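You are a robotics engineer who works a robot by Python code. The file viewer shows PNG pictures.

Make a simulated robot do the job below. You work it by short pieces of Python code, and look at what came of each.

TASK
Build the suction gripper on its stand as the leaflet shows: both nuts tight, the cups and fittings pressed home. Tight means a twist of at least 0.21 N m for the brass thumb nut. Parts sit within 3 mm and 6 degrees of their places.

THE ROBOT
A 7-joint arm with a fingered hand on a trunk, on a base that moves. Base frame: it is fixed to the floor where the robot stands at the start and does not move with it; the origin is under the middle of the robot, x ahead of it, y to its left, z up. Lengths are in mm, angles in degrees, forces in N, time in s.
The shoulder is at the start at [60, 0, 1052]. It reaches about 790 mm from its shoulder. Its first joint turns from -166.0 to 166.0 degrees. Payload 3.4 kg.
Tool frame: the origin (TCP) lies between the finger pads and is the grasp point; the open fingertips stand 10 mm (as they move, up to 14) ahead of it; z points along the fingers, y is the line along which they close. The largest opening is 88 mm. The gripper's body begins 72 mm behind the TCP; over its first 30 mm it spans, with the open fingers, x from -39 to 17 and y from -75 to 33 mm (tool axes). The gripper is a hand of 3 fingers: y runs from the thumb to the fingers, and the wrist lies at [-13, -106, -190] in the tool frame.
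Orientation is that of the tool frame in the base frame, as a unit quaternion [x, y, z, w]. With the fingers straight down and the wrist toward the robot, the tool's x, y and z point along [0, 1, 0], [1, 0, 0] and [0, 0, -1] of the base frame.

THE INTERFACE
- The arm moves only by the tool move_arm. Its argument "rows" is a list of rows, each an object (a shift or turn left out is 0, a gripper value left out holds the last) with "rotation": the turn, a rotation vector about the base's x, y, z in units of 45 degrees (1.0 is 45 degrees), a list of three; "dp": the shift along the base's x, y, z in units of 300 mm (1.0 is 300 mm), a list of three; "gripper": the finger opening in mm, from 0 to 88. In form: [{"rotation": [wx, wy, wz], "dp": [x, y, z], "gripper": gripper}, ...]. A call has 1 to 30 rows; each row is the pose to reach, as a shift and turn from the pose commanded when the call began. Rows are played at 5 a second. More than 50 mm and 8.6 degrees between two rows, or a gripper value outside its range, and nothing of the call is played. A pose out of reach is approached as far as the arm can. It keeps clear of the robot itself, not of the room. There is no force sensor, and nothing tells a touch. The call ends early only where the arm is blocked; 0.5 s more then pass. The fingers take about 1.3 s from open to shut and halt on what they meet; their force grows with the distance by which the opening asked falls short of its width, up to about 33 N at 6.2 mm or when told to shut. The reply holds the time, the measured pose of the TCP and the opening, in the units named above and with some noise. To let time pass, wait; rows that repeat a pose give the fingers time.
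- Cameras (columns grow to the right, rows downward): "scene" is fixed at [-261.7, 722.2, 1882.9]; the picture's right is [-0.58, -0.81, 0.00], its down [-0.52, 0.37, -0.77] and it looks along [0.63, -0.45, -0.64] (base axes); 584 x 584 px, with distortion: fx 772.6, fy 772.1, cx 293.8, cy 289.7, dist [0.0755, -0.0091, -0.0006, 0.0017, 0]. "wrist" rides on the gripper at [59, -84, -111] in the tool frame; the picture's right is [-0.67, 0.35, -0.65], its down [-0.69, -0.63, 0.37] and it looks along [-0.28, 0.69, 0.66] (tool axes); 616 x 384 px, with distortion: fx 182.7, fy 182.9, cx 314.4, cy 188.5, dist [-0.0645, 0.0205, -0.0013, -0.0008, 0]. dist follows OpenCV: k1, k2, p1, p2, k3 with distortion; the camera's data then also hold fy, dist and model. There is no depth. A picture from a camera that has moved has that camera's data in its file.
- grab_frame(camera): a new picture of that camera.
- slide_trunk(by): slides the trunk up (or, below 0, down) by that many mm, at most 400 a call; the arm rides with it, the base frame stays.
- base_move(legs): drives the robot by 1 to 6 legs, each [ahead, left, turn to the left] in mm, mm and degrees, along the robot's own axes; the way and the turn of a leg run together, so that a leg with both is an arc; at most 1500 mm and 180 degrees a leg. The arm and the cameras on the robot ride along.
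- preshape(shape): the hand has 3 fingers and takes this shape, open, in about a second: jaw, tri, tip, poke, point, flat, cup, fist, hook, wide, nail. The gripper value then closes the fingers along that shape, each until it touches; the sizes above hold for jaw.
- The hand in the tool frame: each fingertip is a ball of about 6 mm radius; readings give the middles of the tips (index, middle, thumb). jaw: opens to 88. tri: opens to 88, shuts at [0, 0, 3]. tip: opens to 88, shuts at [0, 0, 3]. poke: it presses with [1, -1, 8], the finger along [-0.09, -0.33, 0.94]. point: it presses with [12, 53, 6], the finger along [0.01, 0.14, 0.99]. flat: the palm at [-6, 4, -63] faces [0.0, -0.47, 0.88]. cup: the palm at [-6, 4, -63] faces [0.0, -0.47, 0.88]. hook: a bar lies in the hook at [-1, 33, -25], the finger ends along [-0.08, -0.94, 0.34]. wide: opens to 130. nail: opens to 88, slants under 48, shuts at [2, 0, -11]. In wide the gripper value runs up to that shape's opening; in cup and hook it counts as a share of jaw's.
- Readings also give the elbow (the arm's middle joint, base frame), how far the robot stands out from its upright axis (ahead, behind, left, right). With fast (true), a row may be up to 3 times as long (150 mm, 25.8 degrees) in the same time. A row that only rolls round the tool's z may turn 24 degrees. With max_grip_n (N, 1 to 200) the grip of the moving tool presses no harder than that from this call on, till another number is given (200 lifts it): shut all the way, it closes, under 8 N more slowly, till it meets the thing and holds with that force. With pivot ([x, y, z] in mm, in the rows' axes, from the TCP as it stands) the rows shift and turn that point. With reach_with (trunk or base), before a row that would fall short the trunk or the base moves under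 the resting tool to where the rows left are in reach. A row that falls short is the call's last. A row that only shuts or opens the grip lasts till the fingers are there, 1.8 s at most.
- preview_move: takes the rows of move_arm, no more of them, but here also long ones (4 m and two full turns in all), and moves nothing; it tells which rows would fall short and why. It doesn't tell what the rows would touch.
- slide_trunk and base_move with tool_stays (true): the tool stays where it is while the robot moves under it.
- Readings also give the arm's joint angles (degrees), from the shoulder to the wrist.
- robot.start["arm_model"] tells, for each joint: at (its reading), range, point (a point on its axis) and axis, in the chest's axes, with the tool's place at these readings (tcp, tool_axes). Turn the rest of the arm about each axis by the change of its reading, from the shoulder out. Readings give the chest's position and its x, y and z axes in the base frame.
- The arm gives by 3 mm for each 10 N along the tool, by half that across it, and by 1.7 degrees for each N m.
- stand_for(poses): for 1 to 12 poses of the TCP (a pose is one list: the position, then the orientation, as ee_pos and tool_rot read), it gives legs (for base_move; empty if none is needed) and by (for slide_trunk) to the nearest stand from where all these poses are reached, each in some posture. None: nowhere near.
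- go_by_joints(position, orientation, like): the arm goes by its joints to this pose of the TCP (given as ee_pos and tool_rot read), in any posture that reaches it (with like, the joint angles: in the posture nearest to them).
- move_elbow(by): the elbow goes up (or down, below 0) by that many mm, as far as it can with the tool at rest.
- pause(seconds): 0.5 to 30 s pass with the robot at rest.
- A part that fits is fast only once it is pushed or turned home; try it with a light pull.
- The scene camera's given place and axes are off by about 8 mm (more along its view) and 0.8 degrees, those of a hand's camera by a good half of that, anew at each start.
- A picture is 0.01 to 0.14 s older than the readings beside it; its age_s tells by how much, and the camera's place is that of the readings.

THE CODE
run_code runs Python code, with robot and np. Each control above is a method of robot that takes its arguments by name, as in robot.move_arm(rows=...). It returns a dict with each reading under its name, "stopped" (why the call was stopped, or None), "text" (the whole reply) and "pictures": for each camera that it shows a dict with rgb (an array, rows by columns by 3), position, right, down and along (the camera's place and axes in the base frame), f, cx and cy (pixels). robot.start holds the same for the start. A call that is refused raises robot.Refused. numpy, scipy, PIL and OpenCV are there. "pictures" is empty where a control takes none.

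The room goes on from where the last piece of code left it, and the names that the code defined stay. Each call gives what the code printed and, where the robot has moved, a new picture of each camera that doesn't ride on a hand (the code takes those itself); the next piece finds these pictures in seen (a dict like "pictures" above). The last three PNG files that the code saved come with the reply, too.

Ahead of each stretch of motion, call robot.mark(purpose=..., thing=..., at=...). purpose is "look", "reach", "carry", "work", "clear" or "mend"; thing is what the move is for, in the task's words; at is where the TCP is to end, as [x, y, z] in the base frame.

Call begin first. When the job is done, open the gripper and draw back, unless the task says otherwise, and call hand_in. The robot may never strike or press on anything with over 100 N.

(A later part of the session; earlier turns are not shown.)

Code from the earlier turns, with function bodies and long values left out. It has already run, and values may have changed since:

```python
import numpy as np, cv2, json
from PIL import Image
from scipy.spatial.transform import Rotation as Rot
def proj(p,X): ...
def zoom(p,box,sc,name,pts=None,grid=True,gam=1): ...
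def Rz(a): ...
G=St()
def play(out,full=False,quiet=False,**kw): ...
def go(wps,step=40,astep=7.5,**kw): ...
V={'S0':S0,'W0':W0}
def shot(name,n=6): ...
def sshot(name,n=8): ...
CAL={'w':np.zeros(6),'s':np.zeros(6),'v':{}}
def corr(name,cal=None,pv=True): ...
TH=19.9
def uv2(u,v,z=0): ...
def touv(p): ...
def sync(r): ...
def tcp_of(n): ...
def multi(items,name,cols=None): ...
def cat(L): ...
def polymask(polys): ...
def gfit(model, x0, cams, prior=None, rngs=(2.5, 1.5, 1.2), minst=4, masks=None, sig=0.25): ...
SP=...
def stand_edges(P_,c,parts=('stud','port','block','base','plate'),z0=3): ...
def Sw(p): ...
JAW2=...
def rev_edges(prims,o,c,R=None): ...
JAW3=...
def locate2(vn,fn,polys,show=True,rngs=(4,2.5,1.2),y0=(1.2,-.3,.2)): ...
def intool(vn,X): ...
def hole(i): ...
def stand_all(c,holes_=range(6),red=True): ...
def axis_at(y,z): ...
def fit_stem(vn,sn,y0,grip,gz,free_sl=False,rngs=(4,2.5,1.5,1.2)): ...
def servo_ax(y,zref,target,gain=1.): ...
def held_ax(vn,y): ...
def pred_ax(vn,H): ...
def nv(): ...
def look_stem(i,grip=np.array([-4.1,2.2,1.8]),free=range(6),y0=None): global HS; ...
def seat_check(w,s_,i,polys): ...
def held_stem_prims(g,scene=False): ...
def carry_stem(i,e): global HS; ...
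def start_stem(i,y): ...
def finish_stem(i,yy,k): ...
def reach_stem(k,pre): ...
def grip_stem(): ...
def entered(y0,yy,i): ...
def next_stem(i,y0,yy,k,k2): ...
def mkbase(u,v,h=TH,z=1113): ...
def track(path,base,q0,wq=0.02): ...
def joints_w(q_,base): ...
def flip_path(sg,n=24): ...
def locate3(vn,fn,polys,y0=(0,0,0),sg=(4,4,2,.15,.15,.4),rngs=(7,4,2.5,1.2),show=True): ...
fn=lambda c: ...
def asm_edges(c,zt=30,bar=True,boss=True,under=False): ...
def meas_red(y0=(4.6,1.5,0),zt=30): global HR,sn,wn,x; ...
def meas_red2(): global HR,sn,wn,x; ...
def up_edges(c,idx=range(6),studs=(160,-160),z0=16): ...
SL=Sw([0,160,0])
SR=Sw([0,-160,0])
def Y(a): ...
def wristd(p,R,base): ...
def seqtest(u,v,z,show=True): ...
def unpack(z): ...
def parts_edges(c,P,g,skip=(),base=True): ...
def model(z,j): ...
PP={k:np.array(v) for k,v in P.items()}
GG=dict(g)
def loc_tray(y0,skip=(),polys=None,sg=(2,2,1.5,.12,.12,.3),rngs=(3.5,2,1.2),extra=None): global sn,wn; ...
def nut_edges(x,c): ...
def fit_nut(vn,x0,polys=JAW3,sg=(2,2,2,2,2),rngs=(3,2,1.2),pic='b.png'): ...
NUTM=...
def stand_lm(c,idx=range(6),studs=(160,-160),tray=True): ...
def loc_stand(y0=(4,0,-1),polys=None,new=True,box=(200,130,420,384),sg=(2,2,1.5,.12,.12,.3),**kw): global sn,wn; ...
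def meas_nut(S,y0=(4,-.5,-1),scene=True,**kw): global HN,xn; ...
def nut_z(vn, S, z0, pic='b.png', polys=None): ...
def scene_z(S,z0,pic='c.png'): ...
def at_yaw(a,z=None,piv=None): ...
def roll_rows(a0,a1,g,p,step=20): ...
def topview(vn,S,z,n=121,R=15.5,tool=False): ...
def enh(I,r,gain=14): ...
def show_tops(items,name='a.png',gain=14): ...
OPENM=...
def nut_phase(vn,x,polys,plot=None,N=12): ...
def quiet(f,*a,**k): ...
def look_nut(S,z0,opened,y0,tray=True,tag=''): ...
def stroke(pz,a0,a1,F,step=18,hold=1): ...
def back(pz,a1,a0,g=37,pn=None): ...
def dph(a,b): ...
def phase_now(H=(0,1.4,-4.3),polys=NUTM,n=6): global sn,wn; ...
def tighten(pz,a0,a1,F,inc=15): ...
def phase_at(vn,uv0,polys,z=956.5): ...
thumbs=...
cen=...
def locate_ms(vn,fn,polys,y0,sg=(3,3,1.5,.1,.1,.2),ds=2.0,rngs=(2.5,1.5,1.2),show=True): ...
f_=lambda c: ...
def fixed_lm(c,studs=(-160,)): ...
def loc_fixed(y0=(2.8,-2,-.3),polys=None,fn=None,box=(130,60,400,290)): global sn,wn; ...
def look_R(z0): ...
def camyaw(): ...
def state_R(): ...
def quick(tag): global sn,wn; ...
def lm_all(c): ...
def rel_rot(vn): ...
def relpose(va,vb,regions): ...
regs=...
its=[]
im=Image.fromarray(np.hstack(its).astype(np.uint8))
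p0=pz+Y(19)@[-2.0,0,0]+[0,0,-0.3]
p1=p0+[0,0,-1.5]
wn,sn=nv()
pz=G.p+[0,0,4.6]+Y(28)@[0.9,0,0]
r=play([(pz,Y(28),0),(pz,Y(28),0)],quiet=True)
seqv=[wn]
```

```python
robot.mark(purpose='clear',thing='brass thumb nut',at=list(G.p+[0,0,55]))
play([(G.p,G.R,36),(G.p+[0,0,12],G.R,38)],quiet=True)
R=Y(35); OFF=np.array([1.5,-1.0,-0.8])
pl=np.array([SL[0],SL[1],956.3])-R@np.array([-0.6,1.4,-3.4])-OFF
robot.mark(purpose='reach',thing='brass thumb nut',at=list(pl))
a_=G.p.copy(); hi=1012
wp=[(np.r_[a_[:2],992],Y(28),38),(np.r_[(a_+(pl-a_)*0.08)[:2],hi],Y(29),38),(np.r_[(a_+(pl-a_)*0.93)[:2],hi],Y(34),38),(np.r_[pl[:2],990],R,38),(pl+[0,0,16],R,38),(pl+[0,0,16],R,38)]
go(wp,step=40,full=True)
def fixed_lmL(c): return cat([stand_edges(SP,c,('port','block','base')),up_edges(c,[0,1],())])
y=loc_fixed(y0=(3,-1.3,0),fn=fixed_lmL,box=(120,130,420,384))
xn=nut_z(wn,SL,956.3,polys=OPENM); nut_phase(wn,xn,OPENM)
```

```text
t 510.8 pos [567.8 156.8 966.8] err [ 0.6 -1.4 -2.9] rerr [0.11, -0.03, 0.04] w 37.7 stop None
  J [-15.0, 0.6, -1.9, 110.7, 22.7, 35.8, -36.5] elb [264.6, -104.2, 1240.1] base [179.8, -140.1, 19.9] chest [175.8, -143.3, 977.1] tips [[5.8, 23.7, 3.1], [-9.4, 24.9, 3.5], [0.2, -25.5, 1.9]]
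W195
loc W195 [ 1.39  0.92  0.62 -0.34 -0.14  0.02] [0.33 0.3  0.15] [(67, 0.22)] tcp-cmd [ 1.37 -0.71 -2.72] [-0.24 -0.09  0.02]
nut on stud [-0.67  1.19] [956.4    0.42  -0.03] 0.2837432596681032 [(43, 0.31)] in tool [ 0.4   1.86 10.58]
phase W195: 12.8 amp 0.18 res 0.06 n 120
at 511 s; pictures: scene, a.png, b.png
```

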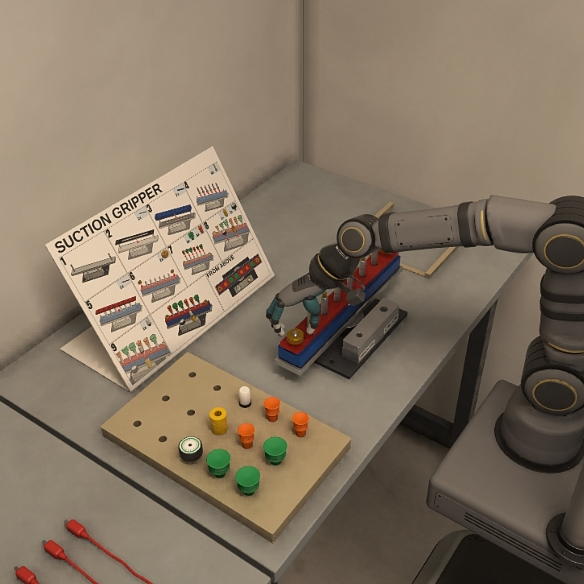

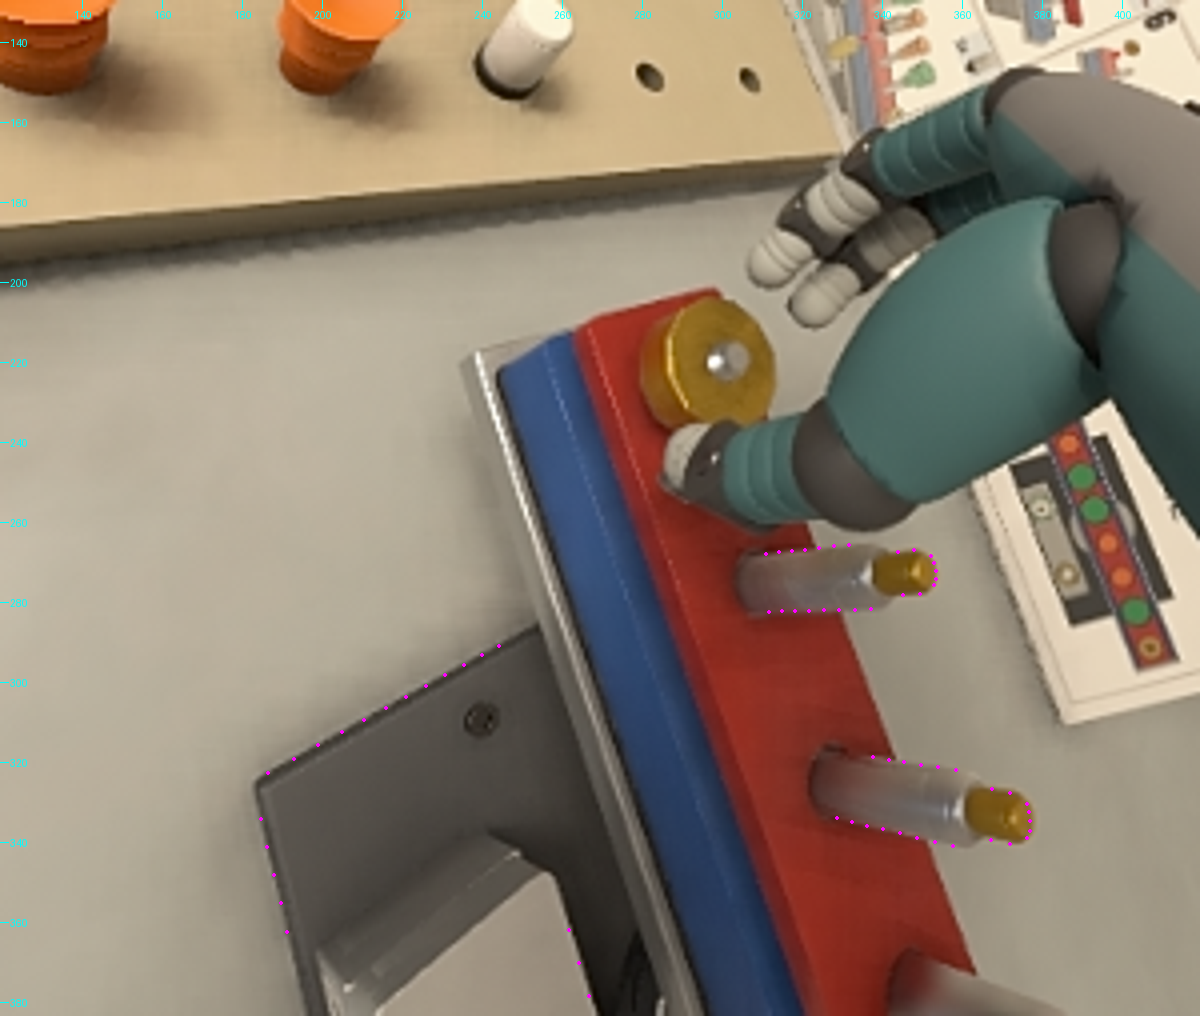

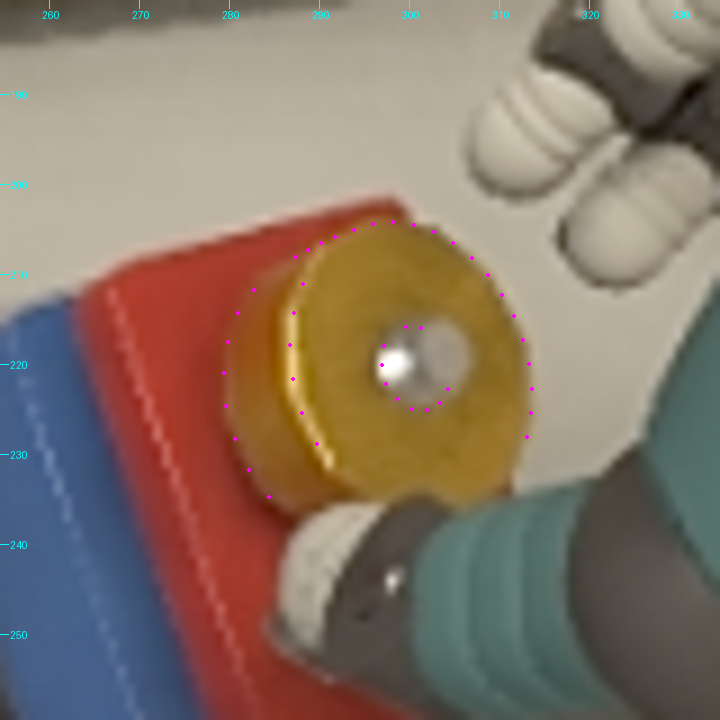

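```python
its=[]
for vn,uv0,pl in [('W114',(312,217),OPENM),('W116',(311,217),OPENM),('W119',(312,219),NUTM),('W120',(312,218),NUTM),('W121',cen[121],thumbs[121]),('W122',cen[122],thumbs[122]),('W124',cen[124],thumbs[124]),('W195',(301,220),OPENM)]:
    ph_,x_=phase_at(vn,uv0,pl); I,r=topview(vn,x_,x_[2],R=18,n=181); I=np.clip(I/I.max(),0,1)**.7*255; I=np.ascontiguousarray(I.astype(np.uint8))
    for k in range(12):
        a_=np.radians(ph_+30*k-TH); cv2.circle(I,(int(round(90-np.sin(a_)*17*5)),int(round(90-np.cos(a_)*17*5))),1,(255,0,255),-1)
    its.append(I)
im=Image.fromarray(np.vstack([np.hstack(its[:4]),np.hstack(its[4:])])); im.resize((int(im.width*2.2),int(im.height*2.2)),Image.BICUBIC).save('a.png')
```

```text
W114 [-1.2  1.6 -3.6] [(30, 0.22)] phase W114: 15.7 amp 0.17 res 0.11 n 110
W116 [-0.2  0.9 -3.6] [(26, 0.1)] phase W116: 10.6 amp 0.07 res 0.07 n 111
W119 [-2.5  0.6 -3.9] [(26, 0.25)] phase W119: 14.4 amp 0.18 res 0.10 n 86
W120 [-1.8  0.6 -3.9] [(25, 0.11)] phase W120: 28.5 amp 0.25 res 0.06 n 89
W121 [11.  3. -5.] [(36, 0.15)] phase W121: 0.2 amp 0.20 res 0.05 n 134
W122 [ 9.9 -5.7 -3.5] [(40, 0.2)] phase W122: 29.9 amp 0.18 res 0.05 n 134
W124 [ 3.3 -8.5 -3.8] [(39, 0.19)] phase W124: 0.7 amp 0.14 res 0.06 n 123
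W195 [ 8.2 -8.9 -3. ] [(24, 0.26)] phase W195: 6.0 amp 0.06 res 0.12 n 89
at 511 s; pictures: a.png
```

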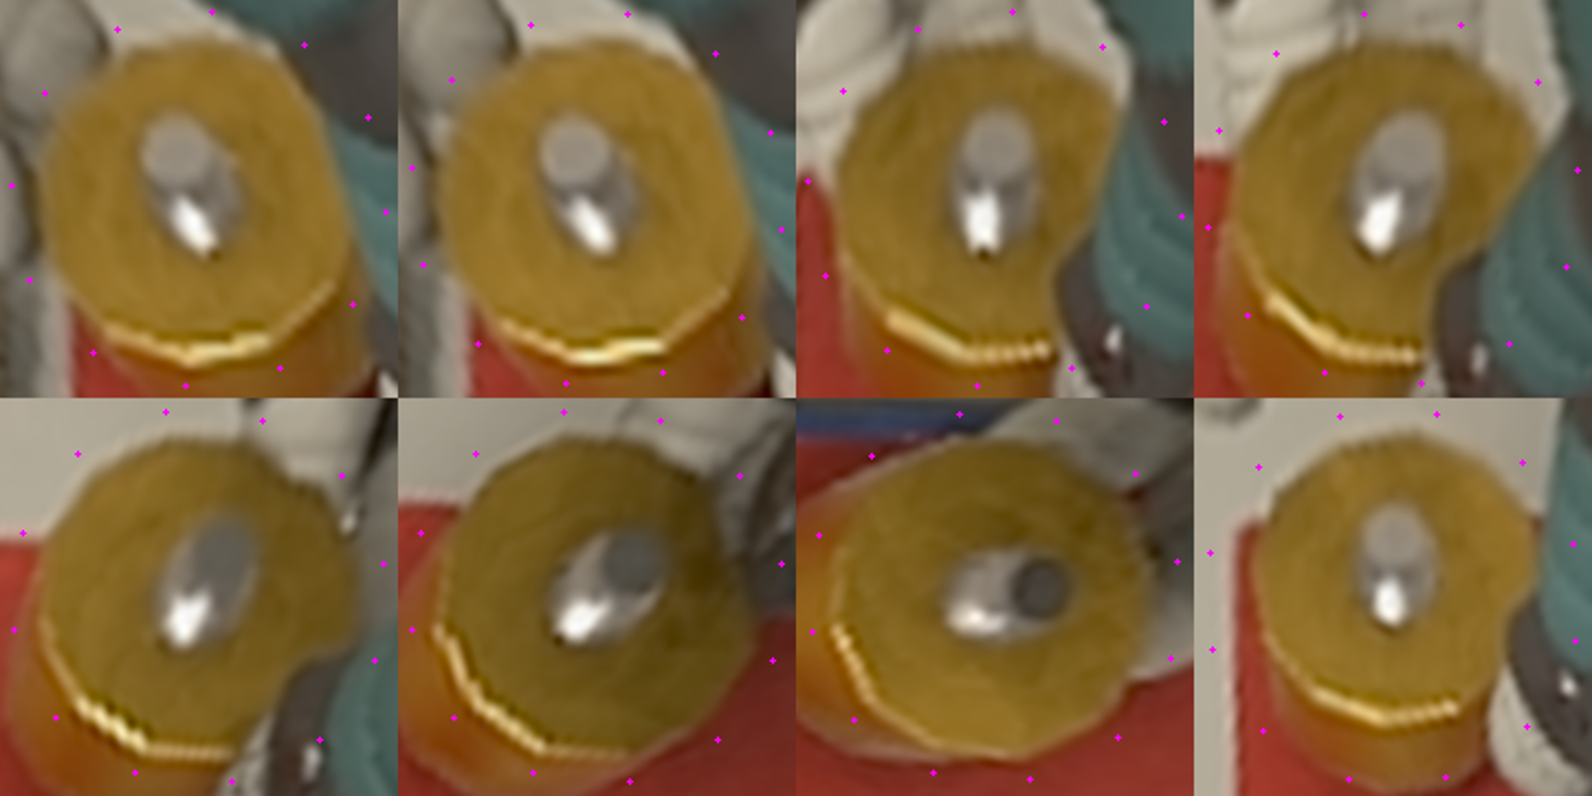

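```python
tp,tR=tcp_of('W195'); R=Y(35)
pz=G.p+(xn[:3]-R@np.array([-0.8,1.4,-3.6])-tp); print(pz)
robot.mark(purpose='work',thing='brass thumb nut',at=list(pz))
play([(pz+[0,0,6],R,37),(pz+[0,0,1],R,34),(pz,R,31),(pz,R,31)],quiet=True,max_grip_n=6)
quick('open'); ph_,x_=phase_at(wn,(312,217),OPENM)
r=play([(pz,R,0),(pz,R,0),(pz,R,0)],quiet=True); quick('shut'); seqv=[wn]
multi([(V[k],(265,175,355,265),5,None,.75) for k in seqv],'c.png',1)
```

```text
[566.5 159.2 955.5]
open W196 t 512.1 w 31.9 err [-1.6 -0.6 -1.4] rerr [ 0.1 -0.   0. ] camyaw 0.01 [[5.4, 20.8, 3.0], [-8.9, 21.9, 2.5], [-0.1, -21.3, 2.1]] [175.8, -143.3, 977.1]
W196 [-1.2  1.4 -3.3] [(31, 0.21)] phase W196: 14.0 amp 0.23 res 0.06 n 109
shut W197 t 513.5 w 12.4 err [-1.3  1.1  0.3] rerr [ 0.2 -0.2  0.1] camyaw 0.02 [[5.0, 12.8, 5.0], [-10.0, 14.7, 4.1], [2.0, -15.9, 3.2]] [174.9, -142.1, 977.6]
at 515 s; pictures: scene, c.png
```

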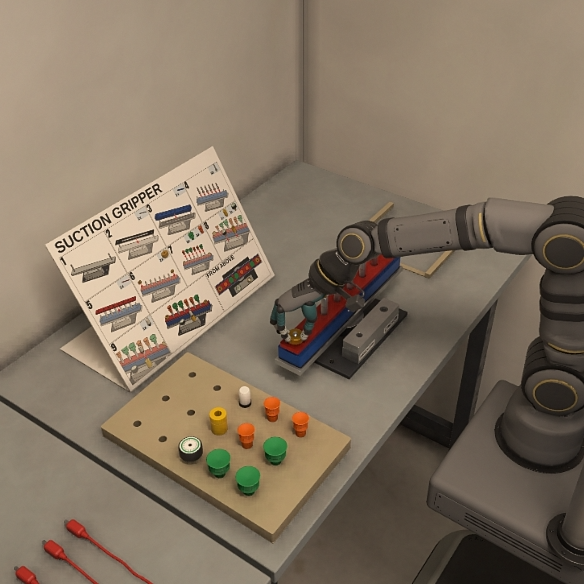

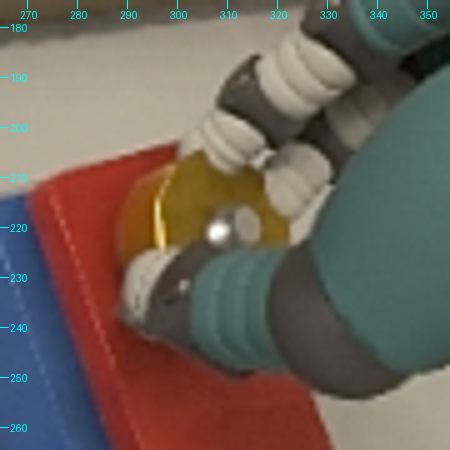

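```python
r=play([(pz,Y(27),0),(pz,Y(18),0),(pz,Y(9),0),(pz,Y(0),0)],quiet=True,max_grip_n=12); seqv=[]
quick('twisted'); seqv.append(wn)
if r['stopped']: sync(r)
r=play([(G.p,G.R,36),(G.p,G.R,36)],quiet=True); quick('open'); seqv.append(wn)
multi([(V[k],(265,175,355,265),5,None,.75) for k in seqv],'c.png',4)
wn,sn=nv(); shot(wn,10); CAL['v'][wn]=np.zeros(6); ph_,x_=phase_at(wn,(313,217.5),OPENM)
zoom(V[wn],(0,0,616,384),2,'a.png',gam=.8)
```

```text
twisted W198 t 520.1 w 9.3 err [0.3 0.8 9.1] rerr [ 0.8 -1.   0.6] camyaw 0.36 [[5.3, 0.8, 2.0], [-9.5, 12.7, 3.7], [-2.1, -4.8, -0.9]] [175.2, -143.2, 977.6]
open W199 t 523.5 w 37.1 err [ 0.1 -2.1 -1.4] rerr [ 0.3 -0.5  0.3] camyaw 0.18 [[4.9, 23.7, 3.0], [-9.3, 24.7, 2.7], [0.4, -24.5, 3.1]] [177.3, -141.7, 978.1]
W200 [-0.1  2.  -2.9] [(33, 0.13)] phase W200: 15.9 amp 0.10 res 0.09 n 115
at 523 s; pictures: scene, c.png, a.png
```

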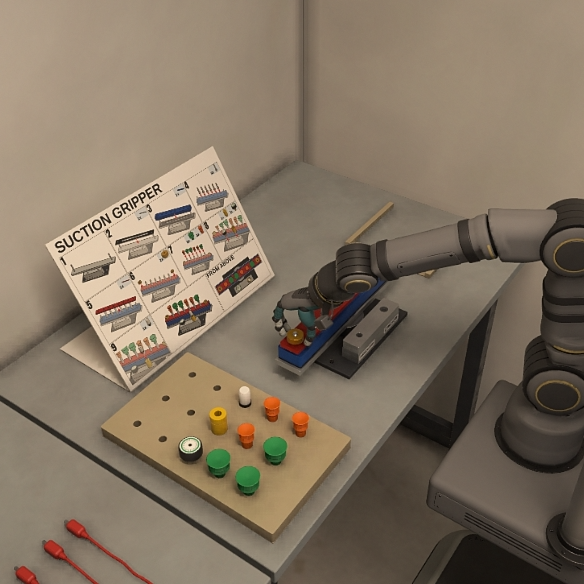

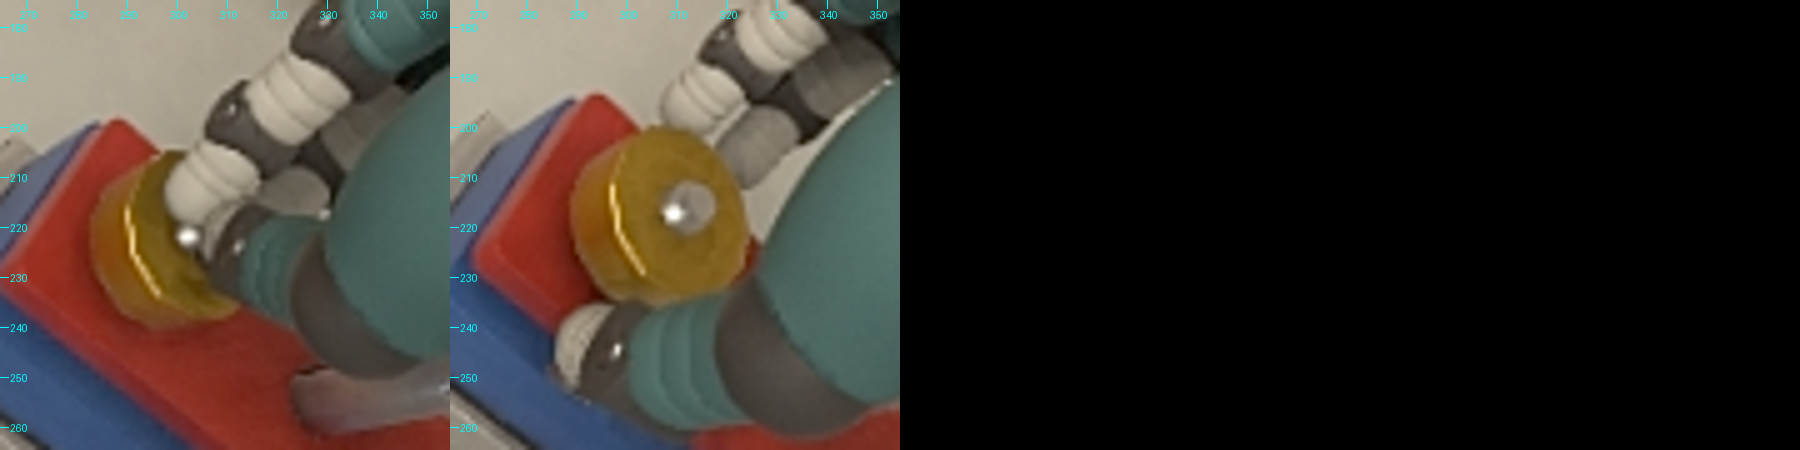

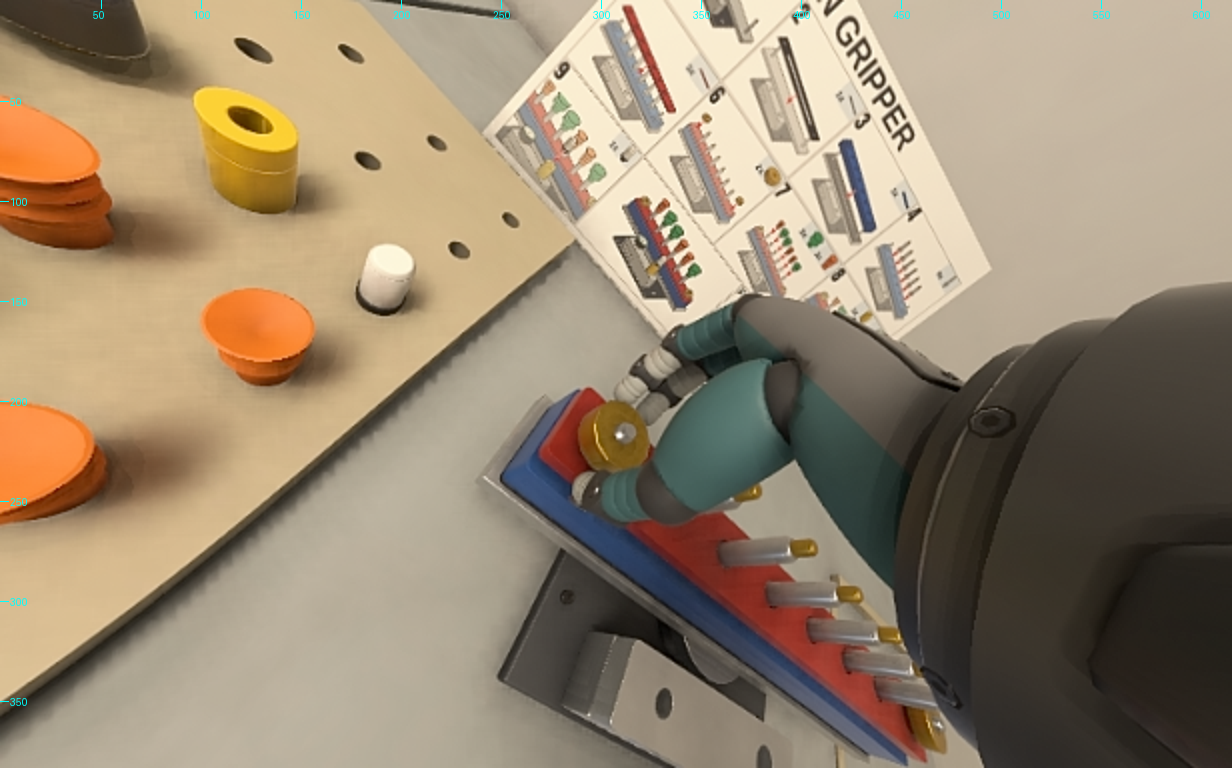

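```python
R=Y(0); p_free=G.p.copy()
p=p_free+R@[1.9,-11,0]
r=play([(p_free+R@[1.9,-5,0],R,36),(p_free+R@[1.9,-8,0],R,36),(p,R,36),(p,R,36)],quiet=True); quick('lean'); w1=wn
ph_,x_=phase_at(wn,(318,211),OPENM)
quick('again')
multi([(V[k],(265,175,355,265),5,None,.75) for k in (w1,wn)],'c.png',2)
```

```text
lean W201 t 524.6 w 38.7 err [ 0.5 -1.6 -0.1] rerr [ 0.4 -0.6  0.3] camyaw 0.19 [[5.5, 26.7, 2.4], [-10.0, 26.4, 3.7], [0.4, -24.5, 3.1]] [177.7, -141.7, 978.1]
W201 [-1.2 12.5 -3. ] [(39, 0.1)] phase W201: 14.5 amp 0.12 res 0.07 n 155
again W202 t 524.6 w 38.7 err [ 0.5 -1.6 -0.1] rerr [ 0.4 -0.6  0.3] camyaw 0.19 [[5.5, 26.7, 2.4], [-10.0, 26.4, 3.7], [0.4, -24.5, 3.1]] [177.7, -141.7, 978.1]
at 527 s; pictures: scene, c.png
```

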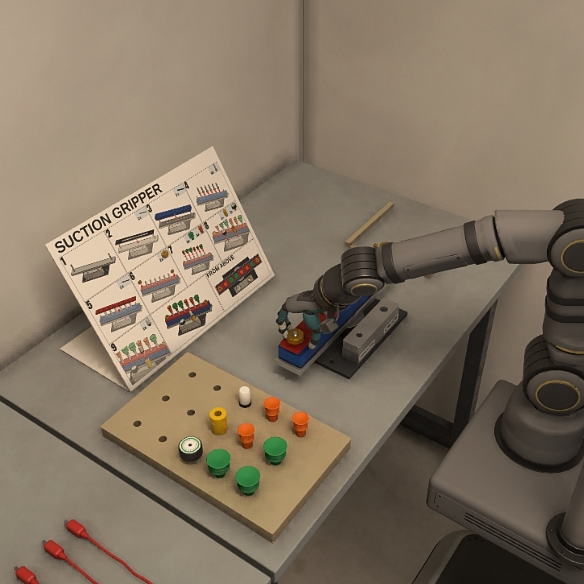

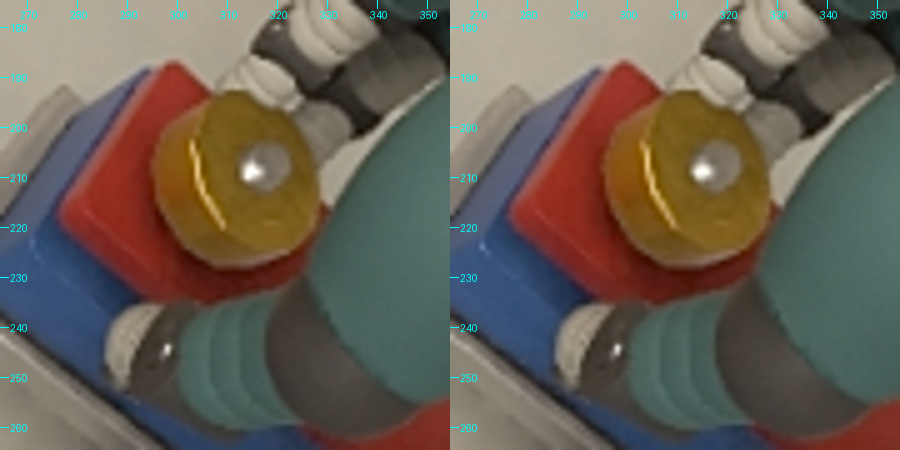

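```python
def fit_fold(items,r0,z0,a0=55,a1=105):
    cams=[corr(v) for v,_ in items]
    def model(y,j): return (cams[j],)+rev_edges([('side',y[0],y[1],a0,a1,6)],[*PP[items[j][1]],0],cams[j])
    y,sd,info=gfit(model,[r0,z0],cams,masks=[polymask(JAW3)]*len(cams),rngs=(2,1.2)); print(np.round(y,2),np.round(sd,2),info); return y
oi=[('W73','o3'),('W73','o1'),('W74','o3'),('W74','o1'),('W125','o3'),('W125','o2')]; gi=[('W73','g3'),('W73','g2'),('W74','g2'),('W72','g2')]
CP={'o':[fit_fold(oi,12.3,z) for z in(889,897)],'g':[fit_fold(gi,16.3,z) for z in(889,897)]}
its=[]
for vn,n,box in [('W73','o3',(295,268,370,328)),('W125','o3',(295,280,370,340)),('W73','g3',(345,238,420,298)),('W73','g2',(385,272,460,332))]:
    c=corr(vn); t=n[0]; X=rev_edges([('near',f[0],f[1],110,24) for f in CP[t]]+[('near',8.85,872.1,90,14),('near',8.85,884,90,14),('circ',GG[t+'r'],909.3,30)],[*PP[n],0],c)[0]
    its.append((c,box,9,proj(c,X),.7))
multi(its,'a.png',2)
```

```text
[ 11.9 890.3] [0.  0.1] [(12, 0.09), (12, 0.1), (10, 0.04), (12, 0.08), (12, 0.05), (12, 0.06)]
[ 12.  898.3] [0.  0.1] [(12, 0.15), (12, 0.12), (6, 0.09), (11, 0.18), (12, 0.11), (12, 0.15)]
[ 16.8 890.1] [0.1 0.1] [(8, 0.05), (12, 0.15), (12, 0.24), (12, 0.16)]
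[ 16.8 898. ] [0.1 0.1] [(12, 0.08), (12, 0.17), (11, 0.35), (12, 0.2)]
at 527 s; pictures: a.png
```

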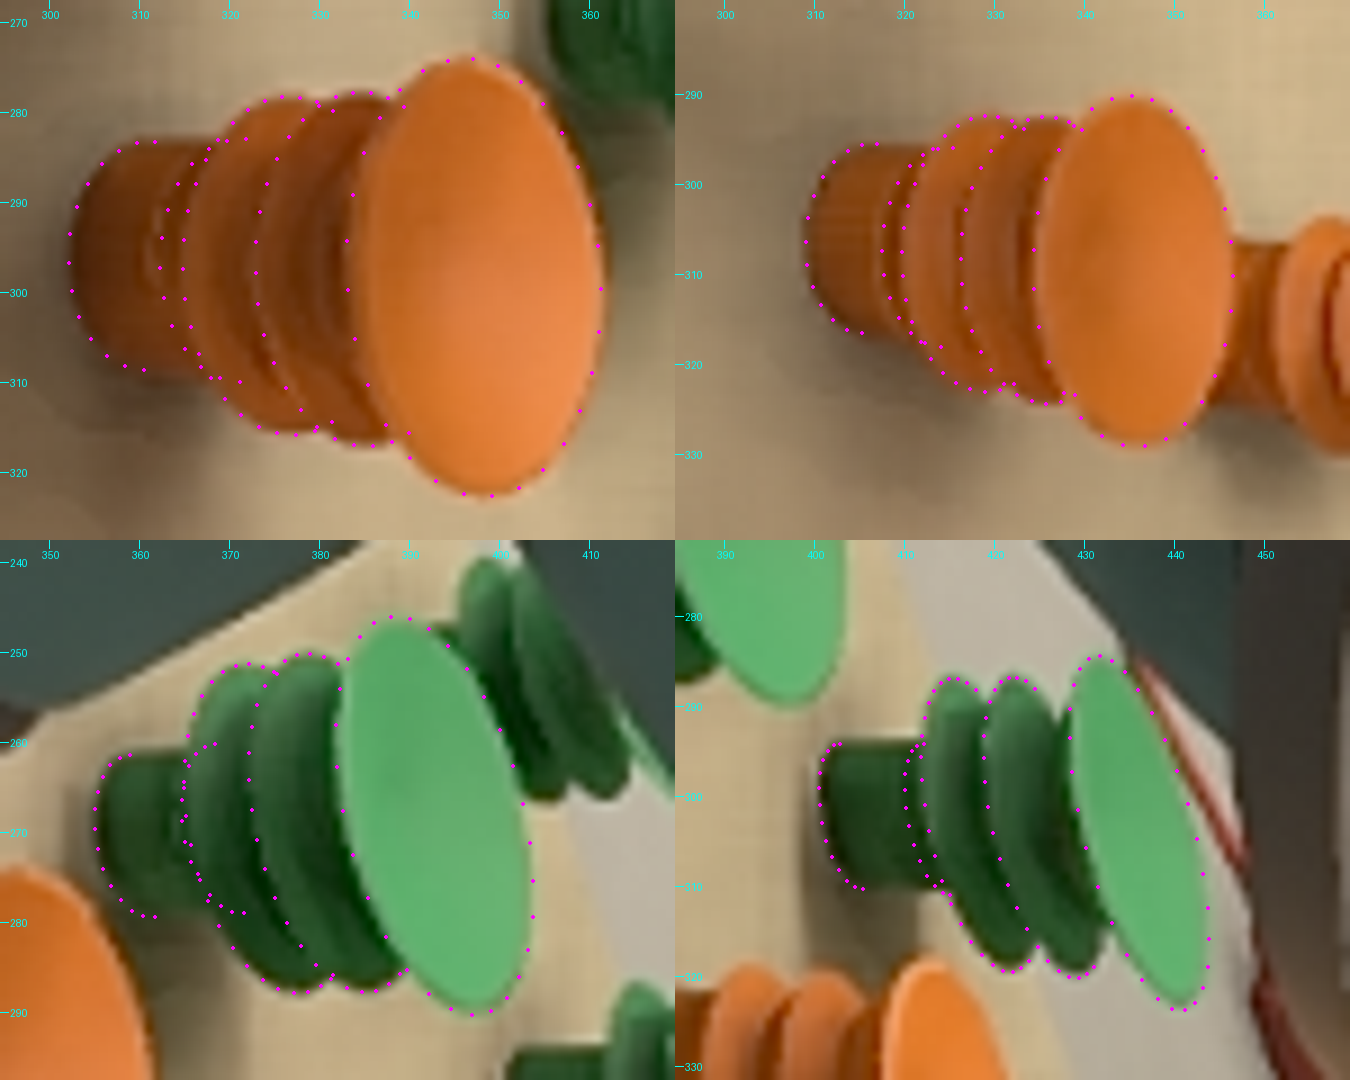

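```python
robot.mark(purpose='clear',thing='brass thumb nut',at=list(p_free+[0,0,30]))
play([(p_free+[0,0,1],Y(0),38),(p_free+[0,0,14],Y(2),40)],quiet=True,max_grip_n=10)
CC=np.array([-1.3,1.4,0]); ZG=897.2
OFFT=np.array([1.0,-1.2,-2.3])
def pick_pose(n,yaw,z=ZG): R=Y(yaw); return np.array([*PP[n],z])-R@CC,R
n='g3'; pg,R=pick_pose(n,50); pg=pg-OFFT
robot.mark(purpose='reach',thing='green cup',at=list(pg))
pm=G.p+(pg-G.p)*0.25; pm[2]=982
wp=[(pm,Y(12),44),(pg+[0,0,50],Y(47),48),(pg+[0,0,32],R,48),(pg+[0,0,32],R,48)]
go(wp,step=40,astep=8,full=True)
SKIP=['nutA','nutB']
y=loc_tray((3.3,-.7,-1),skip=SKIP,polys=JAW2,sg=(3,3,1.5,.12,.12,.3),rngs=(4,2.5,1.2))
print(intool(wn,[*PP[n],909.3]))
```

```text
t 531.4 pos [413.3 301.9 930.5] err [ 0.9 -2.7 -1. ] rerr [0.25, 0.07, -0.05] w 46.3 stop None
  J [-28.9, 6.9, 16.1, 110.8, 3.8, 25.6, -8.4] elb [270.0, -68.6, 1235.4] base [179.8, -140.1, 19.9] chest [177.2, -141.5, 978.1] tips [[5.0, 30.6, 2.2], [-9.1, 30.4, 2.7], [-1.2, -29.9, 1.9]]
W203
loc W203 [ 3.11 -1.11 -0.77 -0.04 -0.02  0.12] [0.19 0.24 0.17 0.06 0.06 0.05] [(140, 0.11)] tcp-cmd [ 1.92 -2.8  -3.41] [ 0.25 -0.01  0.  ]
[ 0.1  2.5 18.8]
at 531 s; pictures: scene, a.png
```

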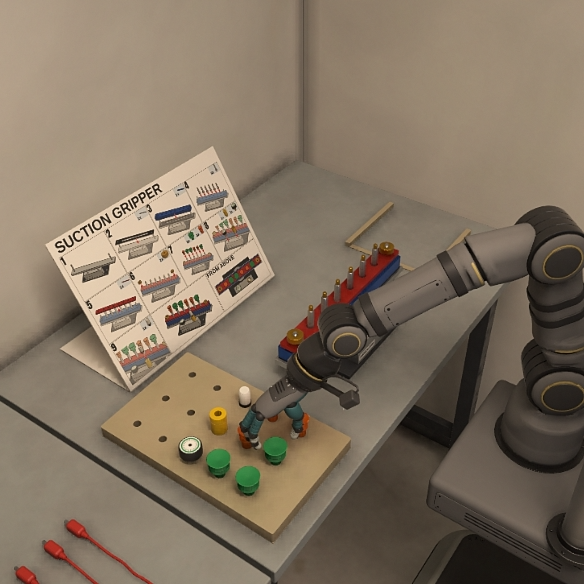

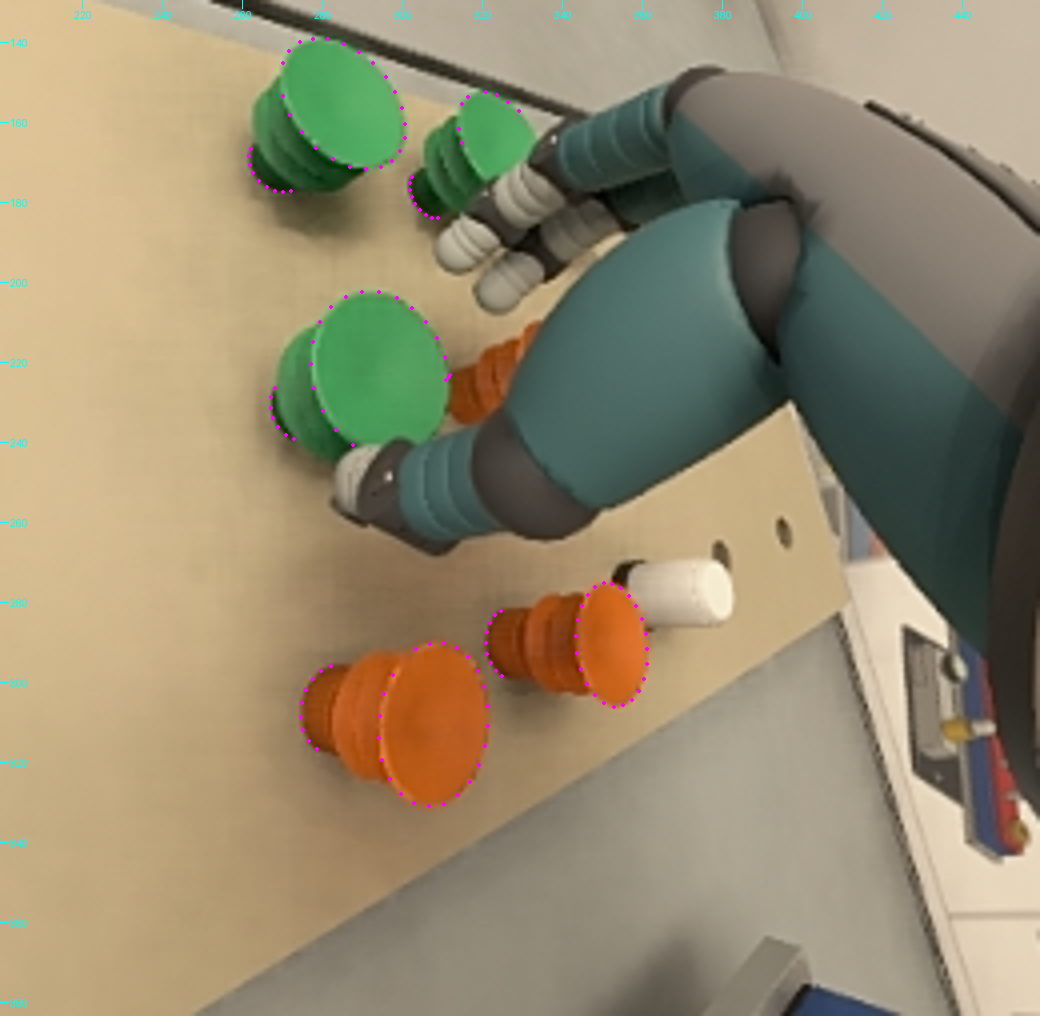

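```python
def descend_to(tgt,R,g,rows=(16,5,0)):
    tp,tR=tcp_of(wn); p=G.p+(tgt-tp)
    play([(p+[0,0,h],R,g) for h in rows],quiet=True); return p
tgt,R=pick_pose(n,50); p=descend_to(tgt,R,47)
play([(p,R,0),(p,R,0),(p,R,0)],max_grip_n=7,full=True)
CUP={'g':dict(R=GG['gr'],f=16.8),'o':dict(R=GG['or'],f=11.95)}
def cup_edges(x,c,t):
    R=Rot.from_rotvec(np.radians([x[3],x[4],0])).as_matrix(); g=CUP[t]
    return rev_edges([('circ',g['R'],37.2,40),('side',g['f'],18.1,20,100,9),('side',g['f'],26.1,65,100,4),('near',8.85,0,85,14),('cyl',8.85,1.5,7,3)],x[:3],c,R)
HELDM=[[(282,243),(287,230),(298,226),(322,224),(326,212),(334,198),(346,187),(362,178),(372,150),(420,140),(616,120),(616,384),(470,384),(440,300),(395,235),(350,264),(308,264)]]
def fit_cup(vn,t,x0,sg=(1.5,1.5,1.5,3,3),rngs=(3,2,1.2),pic='b.png',polys=None,show=True):
    c=corr(vn); x0=np.array(x0,float)
    x,sd,info=gfit(lambda y,j:(c,)+cup_edges(y,c,t),x0,[c],prior=lambda y:(y-x0)/np.array(sg),masks=[polymask(polys or HELDM)],rngs=rngs)
    ok=gfit.ok[0]; tp,tR=tcp_of(vn); ax=Rot.from_rotvec(np.radians([x[3],x[4],0])).as_matrix()[:,2]
    if show:
        with np.printoptions(precision=2): print('cup',x,sd,info,'base in tool',intool(vn,x[:3]),'axis in tool',np.degrees(tR.T@ax)[:2])
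    if pic: zoom(c,(265,175,355,265),9,pic,pts=proj(c,cup_edges(x,c,t)[0][ok]),gam=.7)
    return x,(intool(vn,x[:3]),tR.T@ax)
y=loc_tray((3.3,-.9,-1),skip=SKIP+[n],polys=JAW2)
xc,HC=fit_cup(wn,'g',[*PP[n],872.1,0,0])
```

```text
t 534.2 pos [411.4 305.6 899.3] err [-0.1 -0.6 -1.3] rerr [0.25, 0.07, -0.05] w 28.0 stop None
  J [-29.7, 10.0, 15.8, 113.1, 2.2, 20.3, -7.1] elb [277.7, -57.0, 1228.5] base [179.8, -140.1, 19.9] chest [177.2, -141.5, 978.1] tips [[4.9, 18.3, 3.2], [-9.5, 19.1, 2.6], [0.2, -21.7, 2.6]]
W204
loc W204 [ 2.03 -1.13 -0.97 -0.04 -0.04  0.05] [0.16 0.23 0.16 0.06 0.06 0.06] [(105, 0.11)] tcp-cmd [ 1.48 -2.12 -2.23] [ 0.27  0.01 -0.03]
cup [415.51 304.68 872.12   0.76  -0.09] [0.37 0.41 0.64 0.38 0.19] [(34, 0.12)] base in tool [-2.26  1.34 26.26] axis in tool [-0.07 -0.5 ]
at 534 s; pictures: scene, a.png, b.png
```

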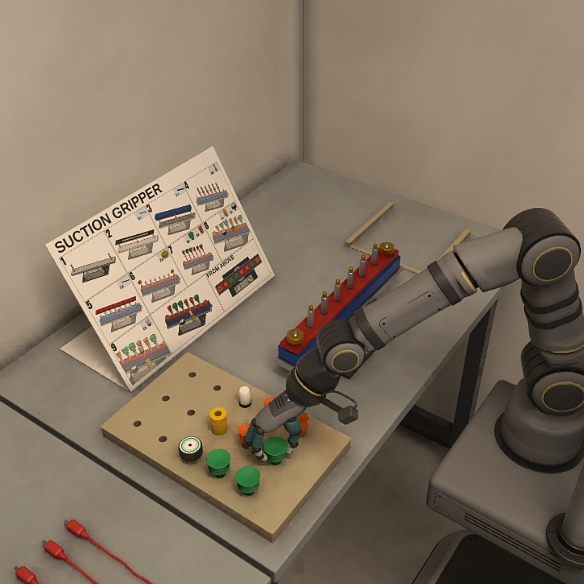

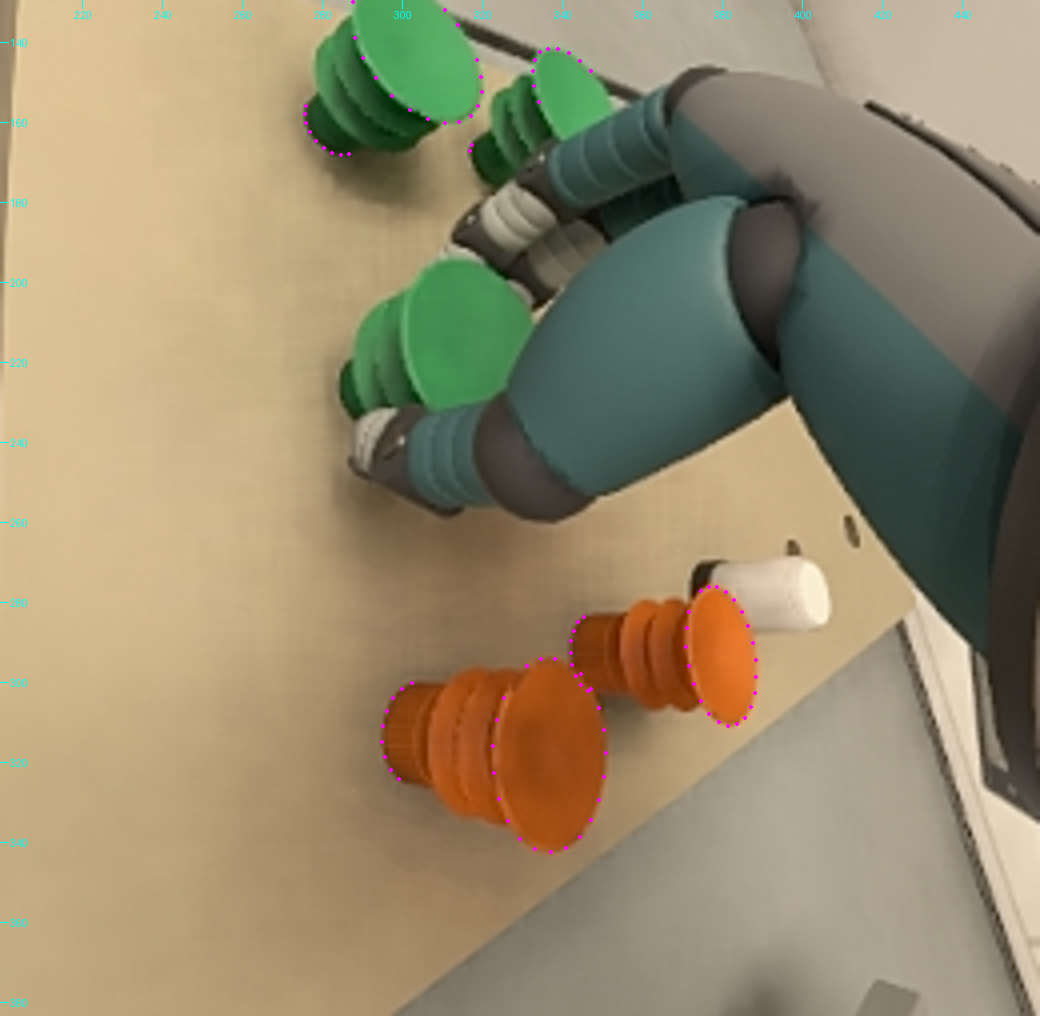

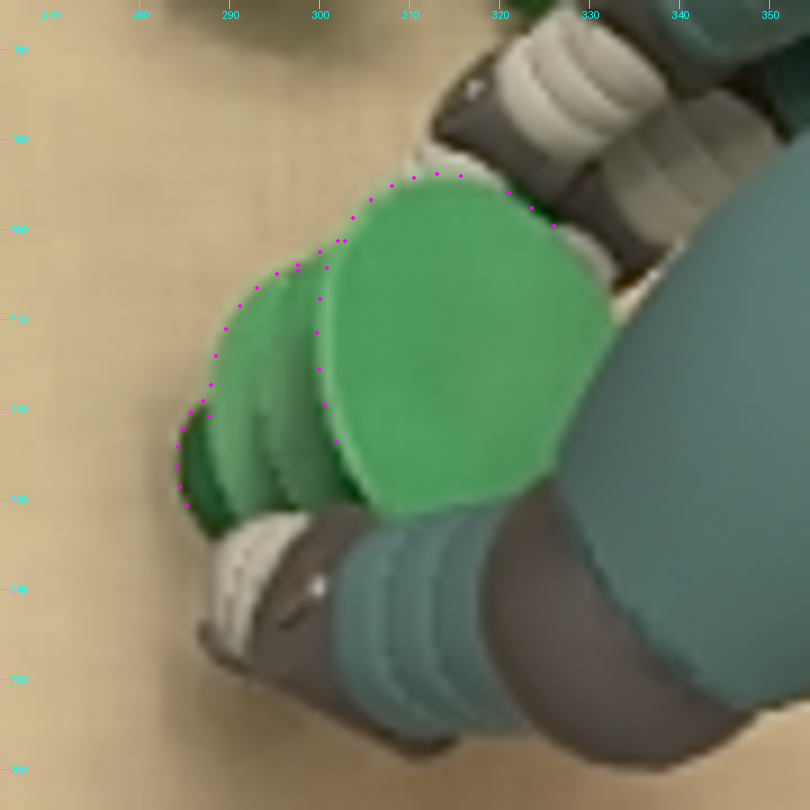

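```python
OFFS=np.array([1.2,-1.0,-1.5]); YP=30
def carry_cup(i,HC,base_z=997,name='green cup',via=None):
    R2=Y(YP); tip=hole(i); p2=np.array([tip[0],tip[1],base_z])-R2@HC[0]-OFFS
    robot.mark(purpose='carry',thing=name,at=list(p2-[0,0,18]))
    p=G.p.copy(); R=G.R; u0,v0,_=touv(p); u2,v2,_=touv(p2)
    wp=[(p+[0,0,4],R,0),(p+[0,0,18],R,0),(p+[0,0,52],R,0)]
    vm=min(v0-40,20); t=(v0-vm)/(v0-v2)
    wp+=[(uv2(u0+(u2-u0)*t*.8,vm,1005),Y(50+(YP-50)*t),0)]
    wp+=[(p2+Rz(TH)@[-9,32,12],Y(YP+2),0),(p2+Rz(TH)@[-1,6,6],R2,0),(p2,R2,0),(p2,R2,0)]
    return go(wp,step=42,full=True)
carry_cup(5,HC)
wn,sn=nv(); shot(wn); sshot(sn); print(wn)
zoom(V[wn],(100,0,420,300),4,'a.png',gam=.8)
```

```text
t 539.0 pos [ 659.2  -96.5 1024.2] err [ 0.3 -0.5 -0.6] rerr [0.36, -0.01, -0.03] w 27.3 stop None
  J [-3.1, 7.4, -35.9, 93.9, 40.8, 66.3, -74.2] elb [298.1, -115.9, 1231.7] base [179.8, -140.1, 19.9] chest [177.7, -142.1, 977.1] tips [[4.9, 18.3, 3.2], [-9.5, 19.1, 2.6], [0.2, -21.7, 2.6]]
W205
at 539 s; pictures: scene, a.png
```

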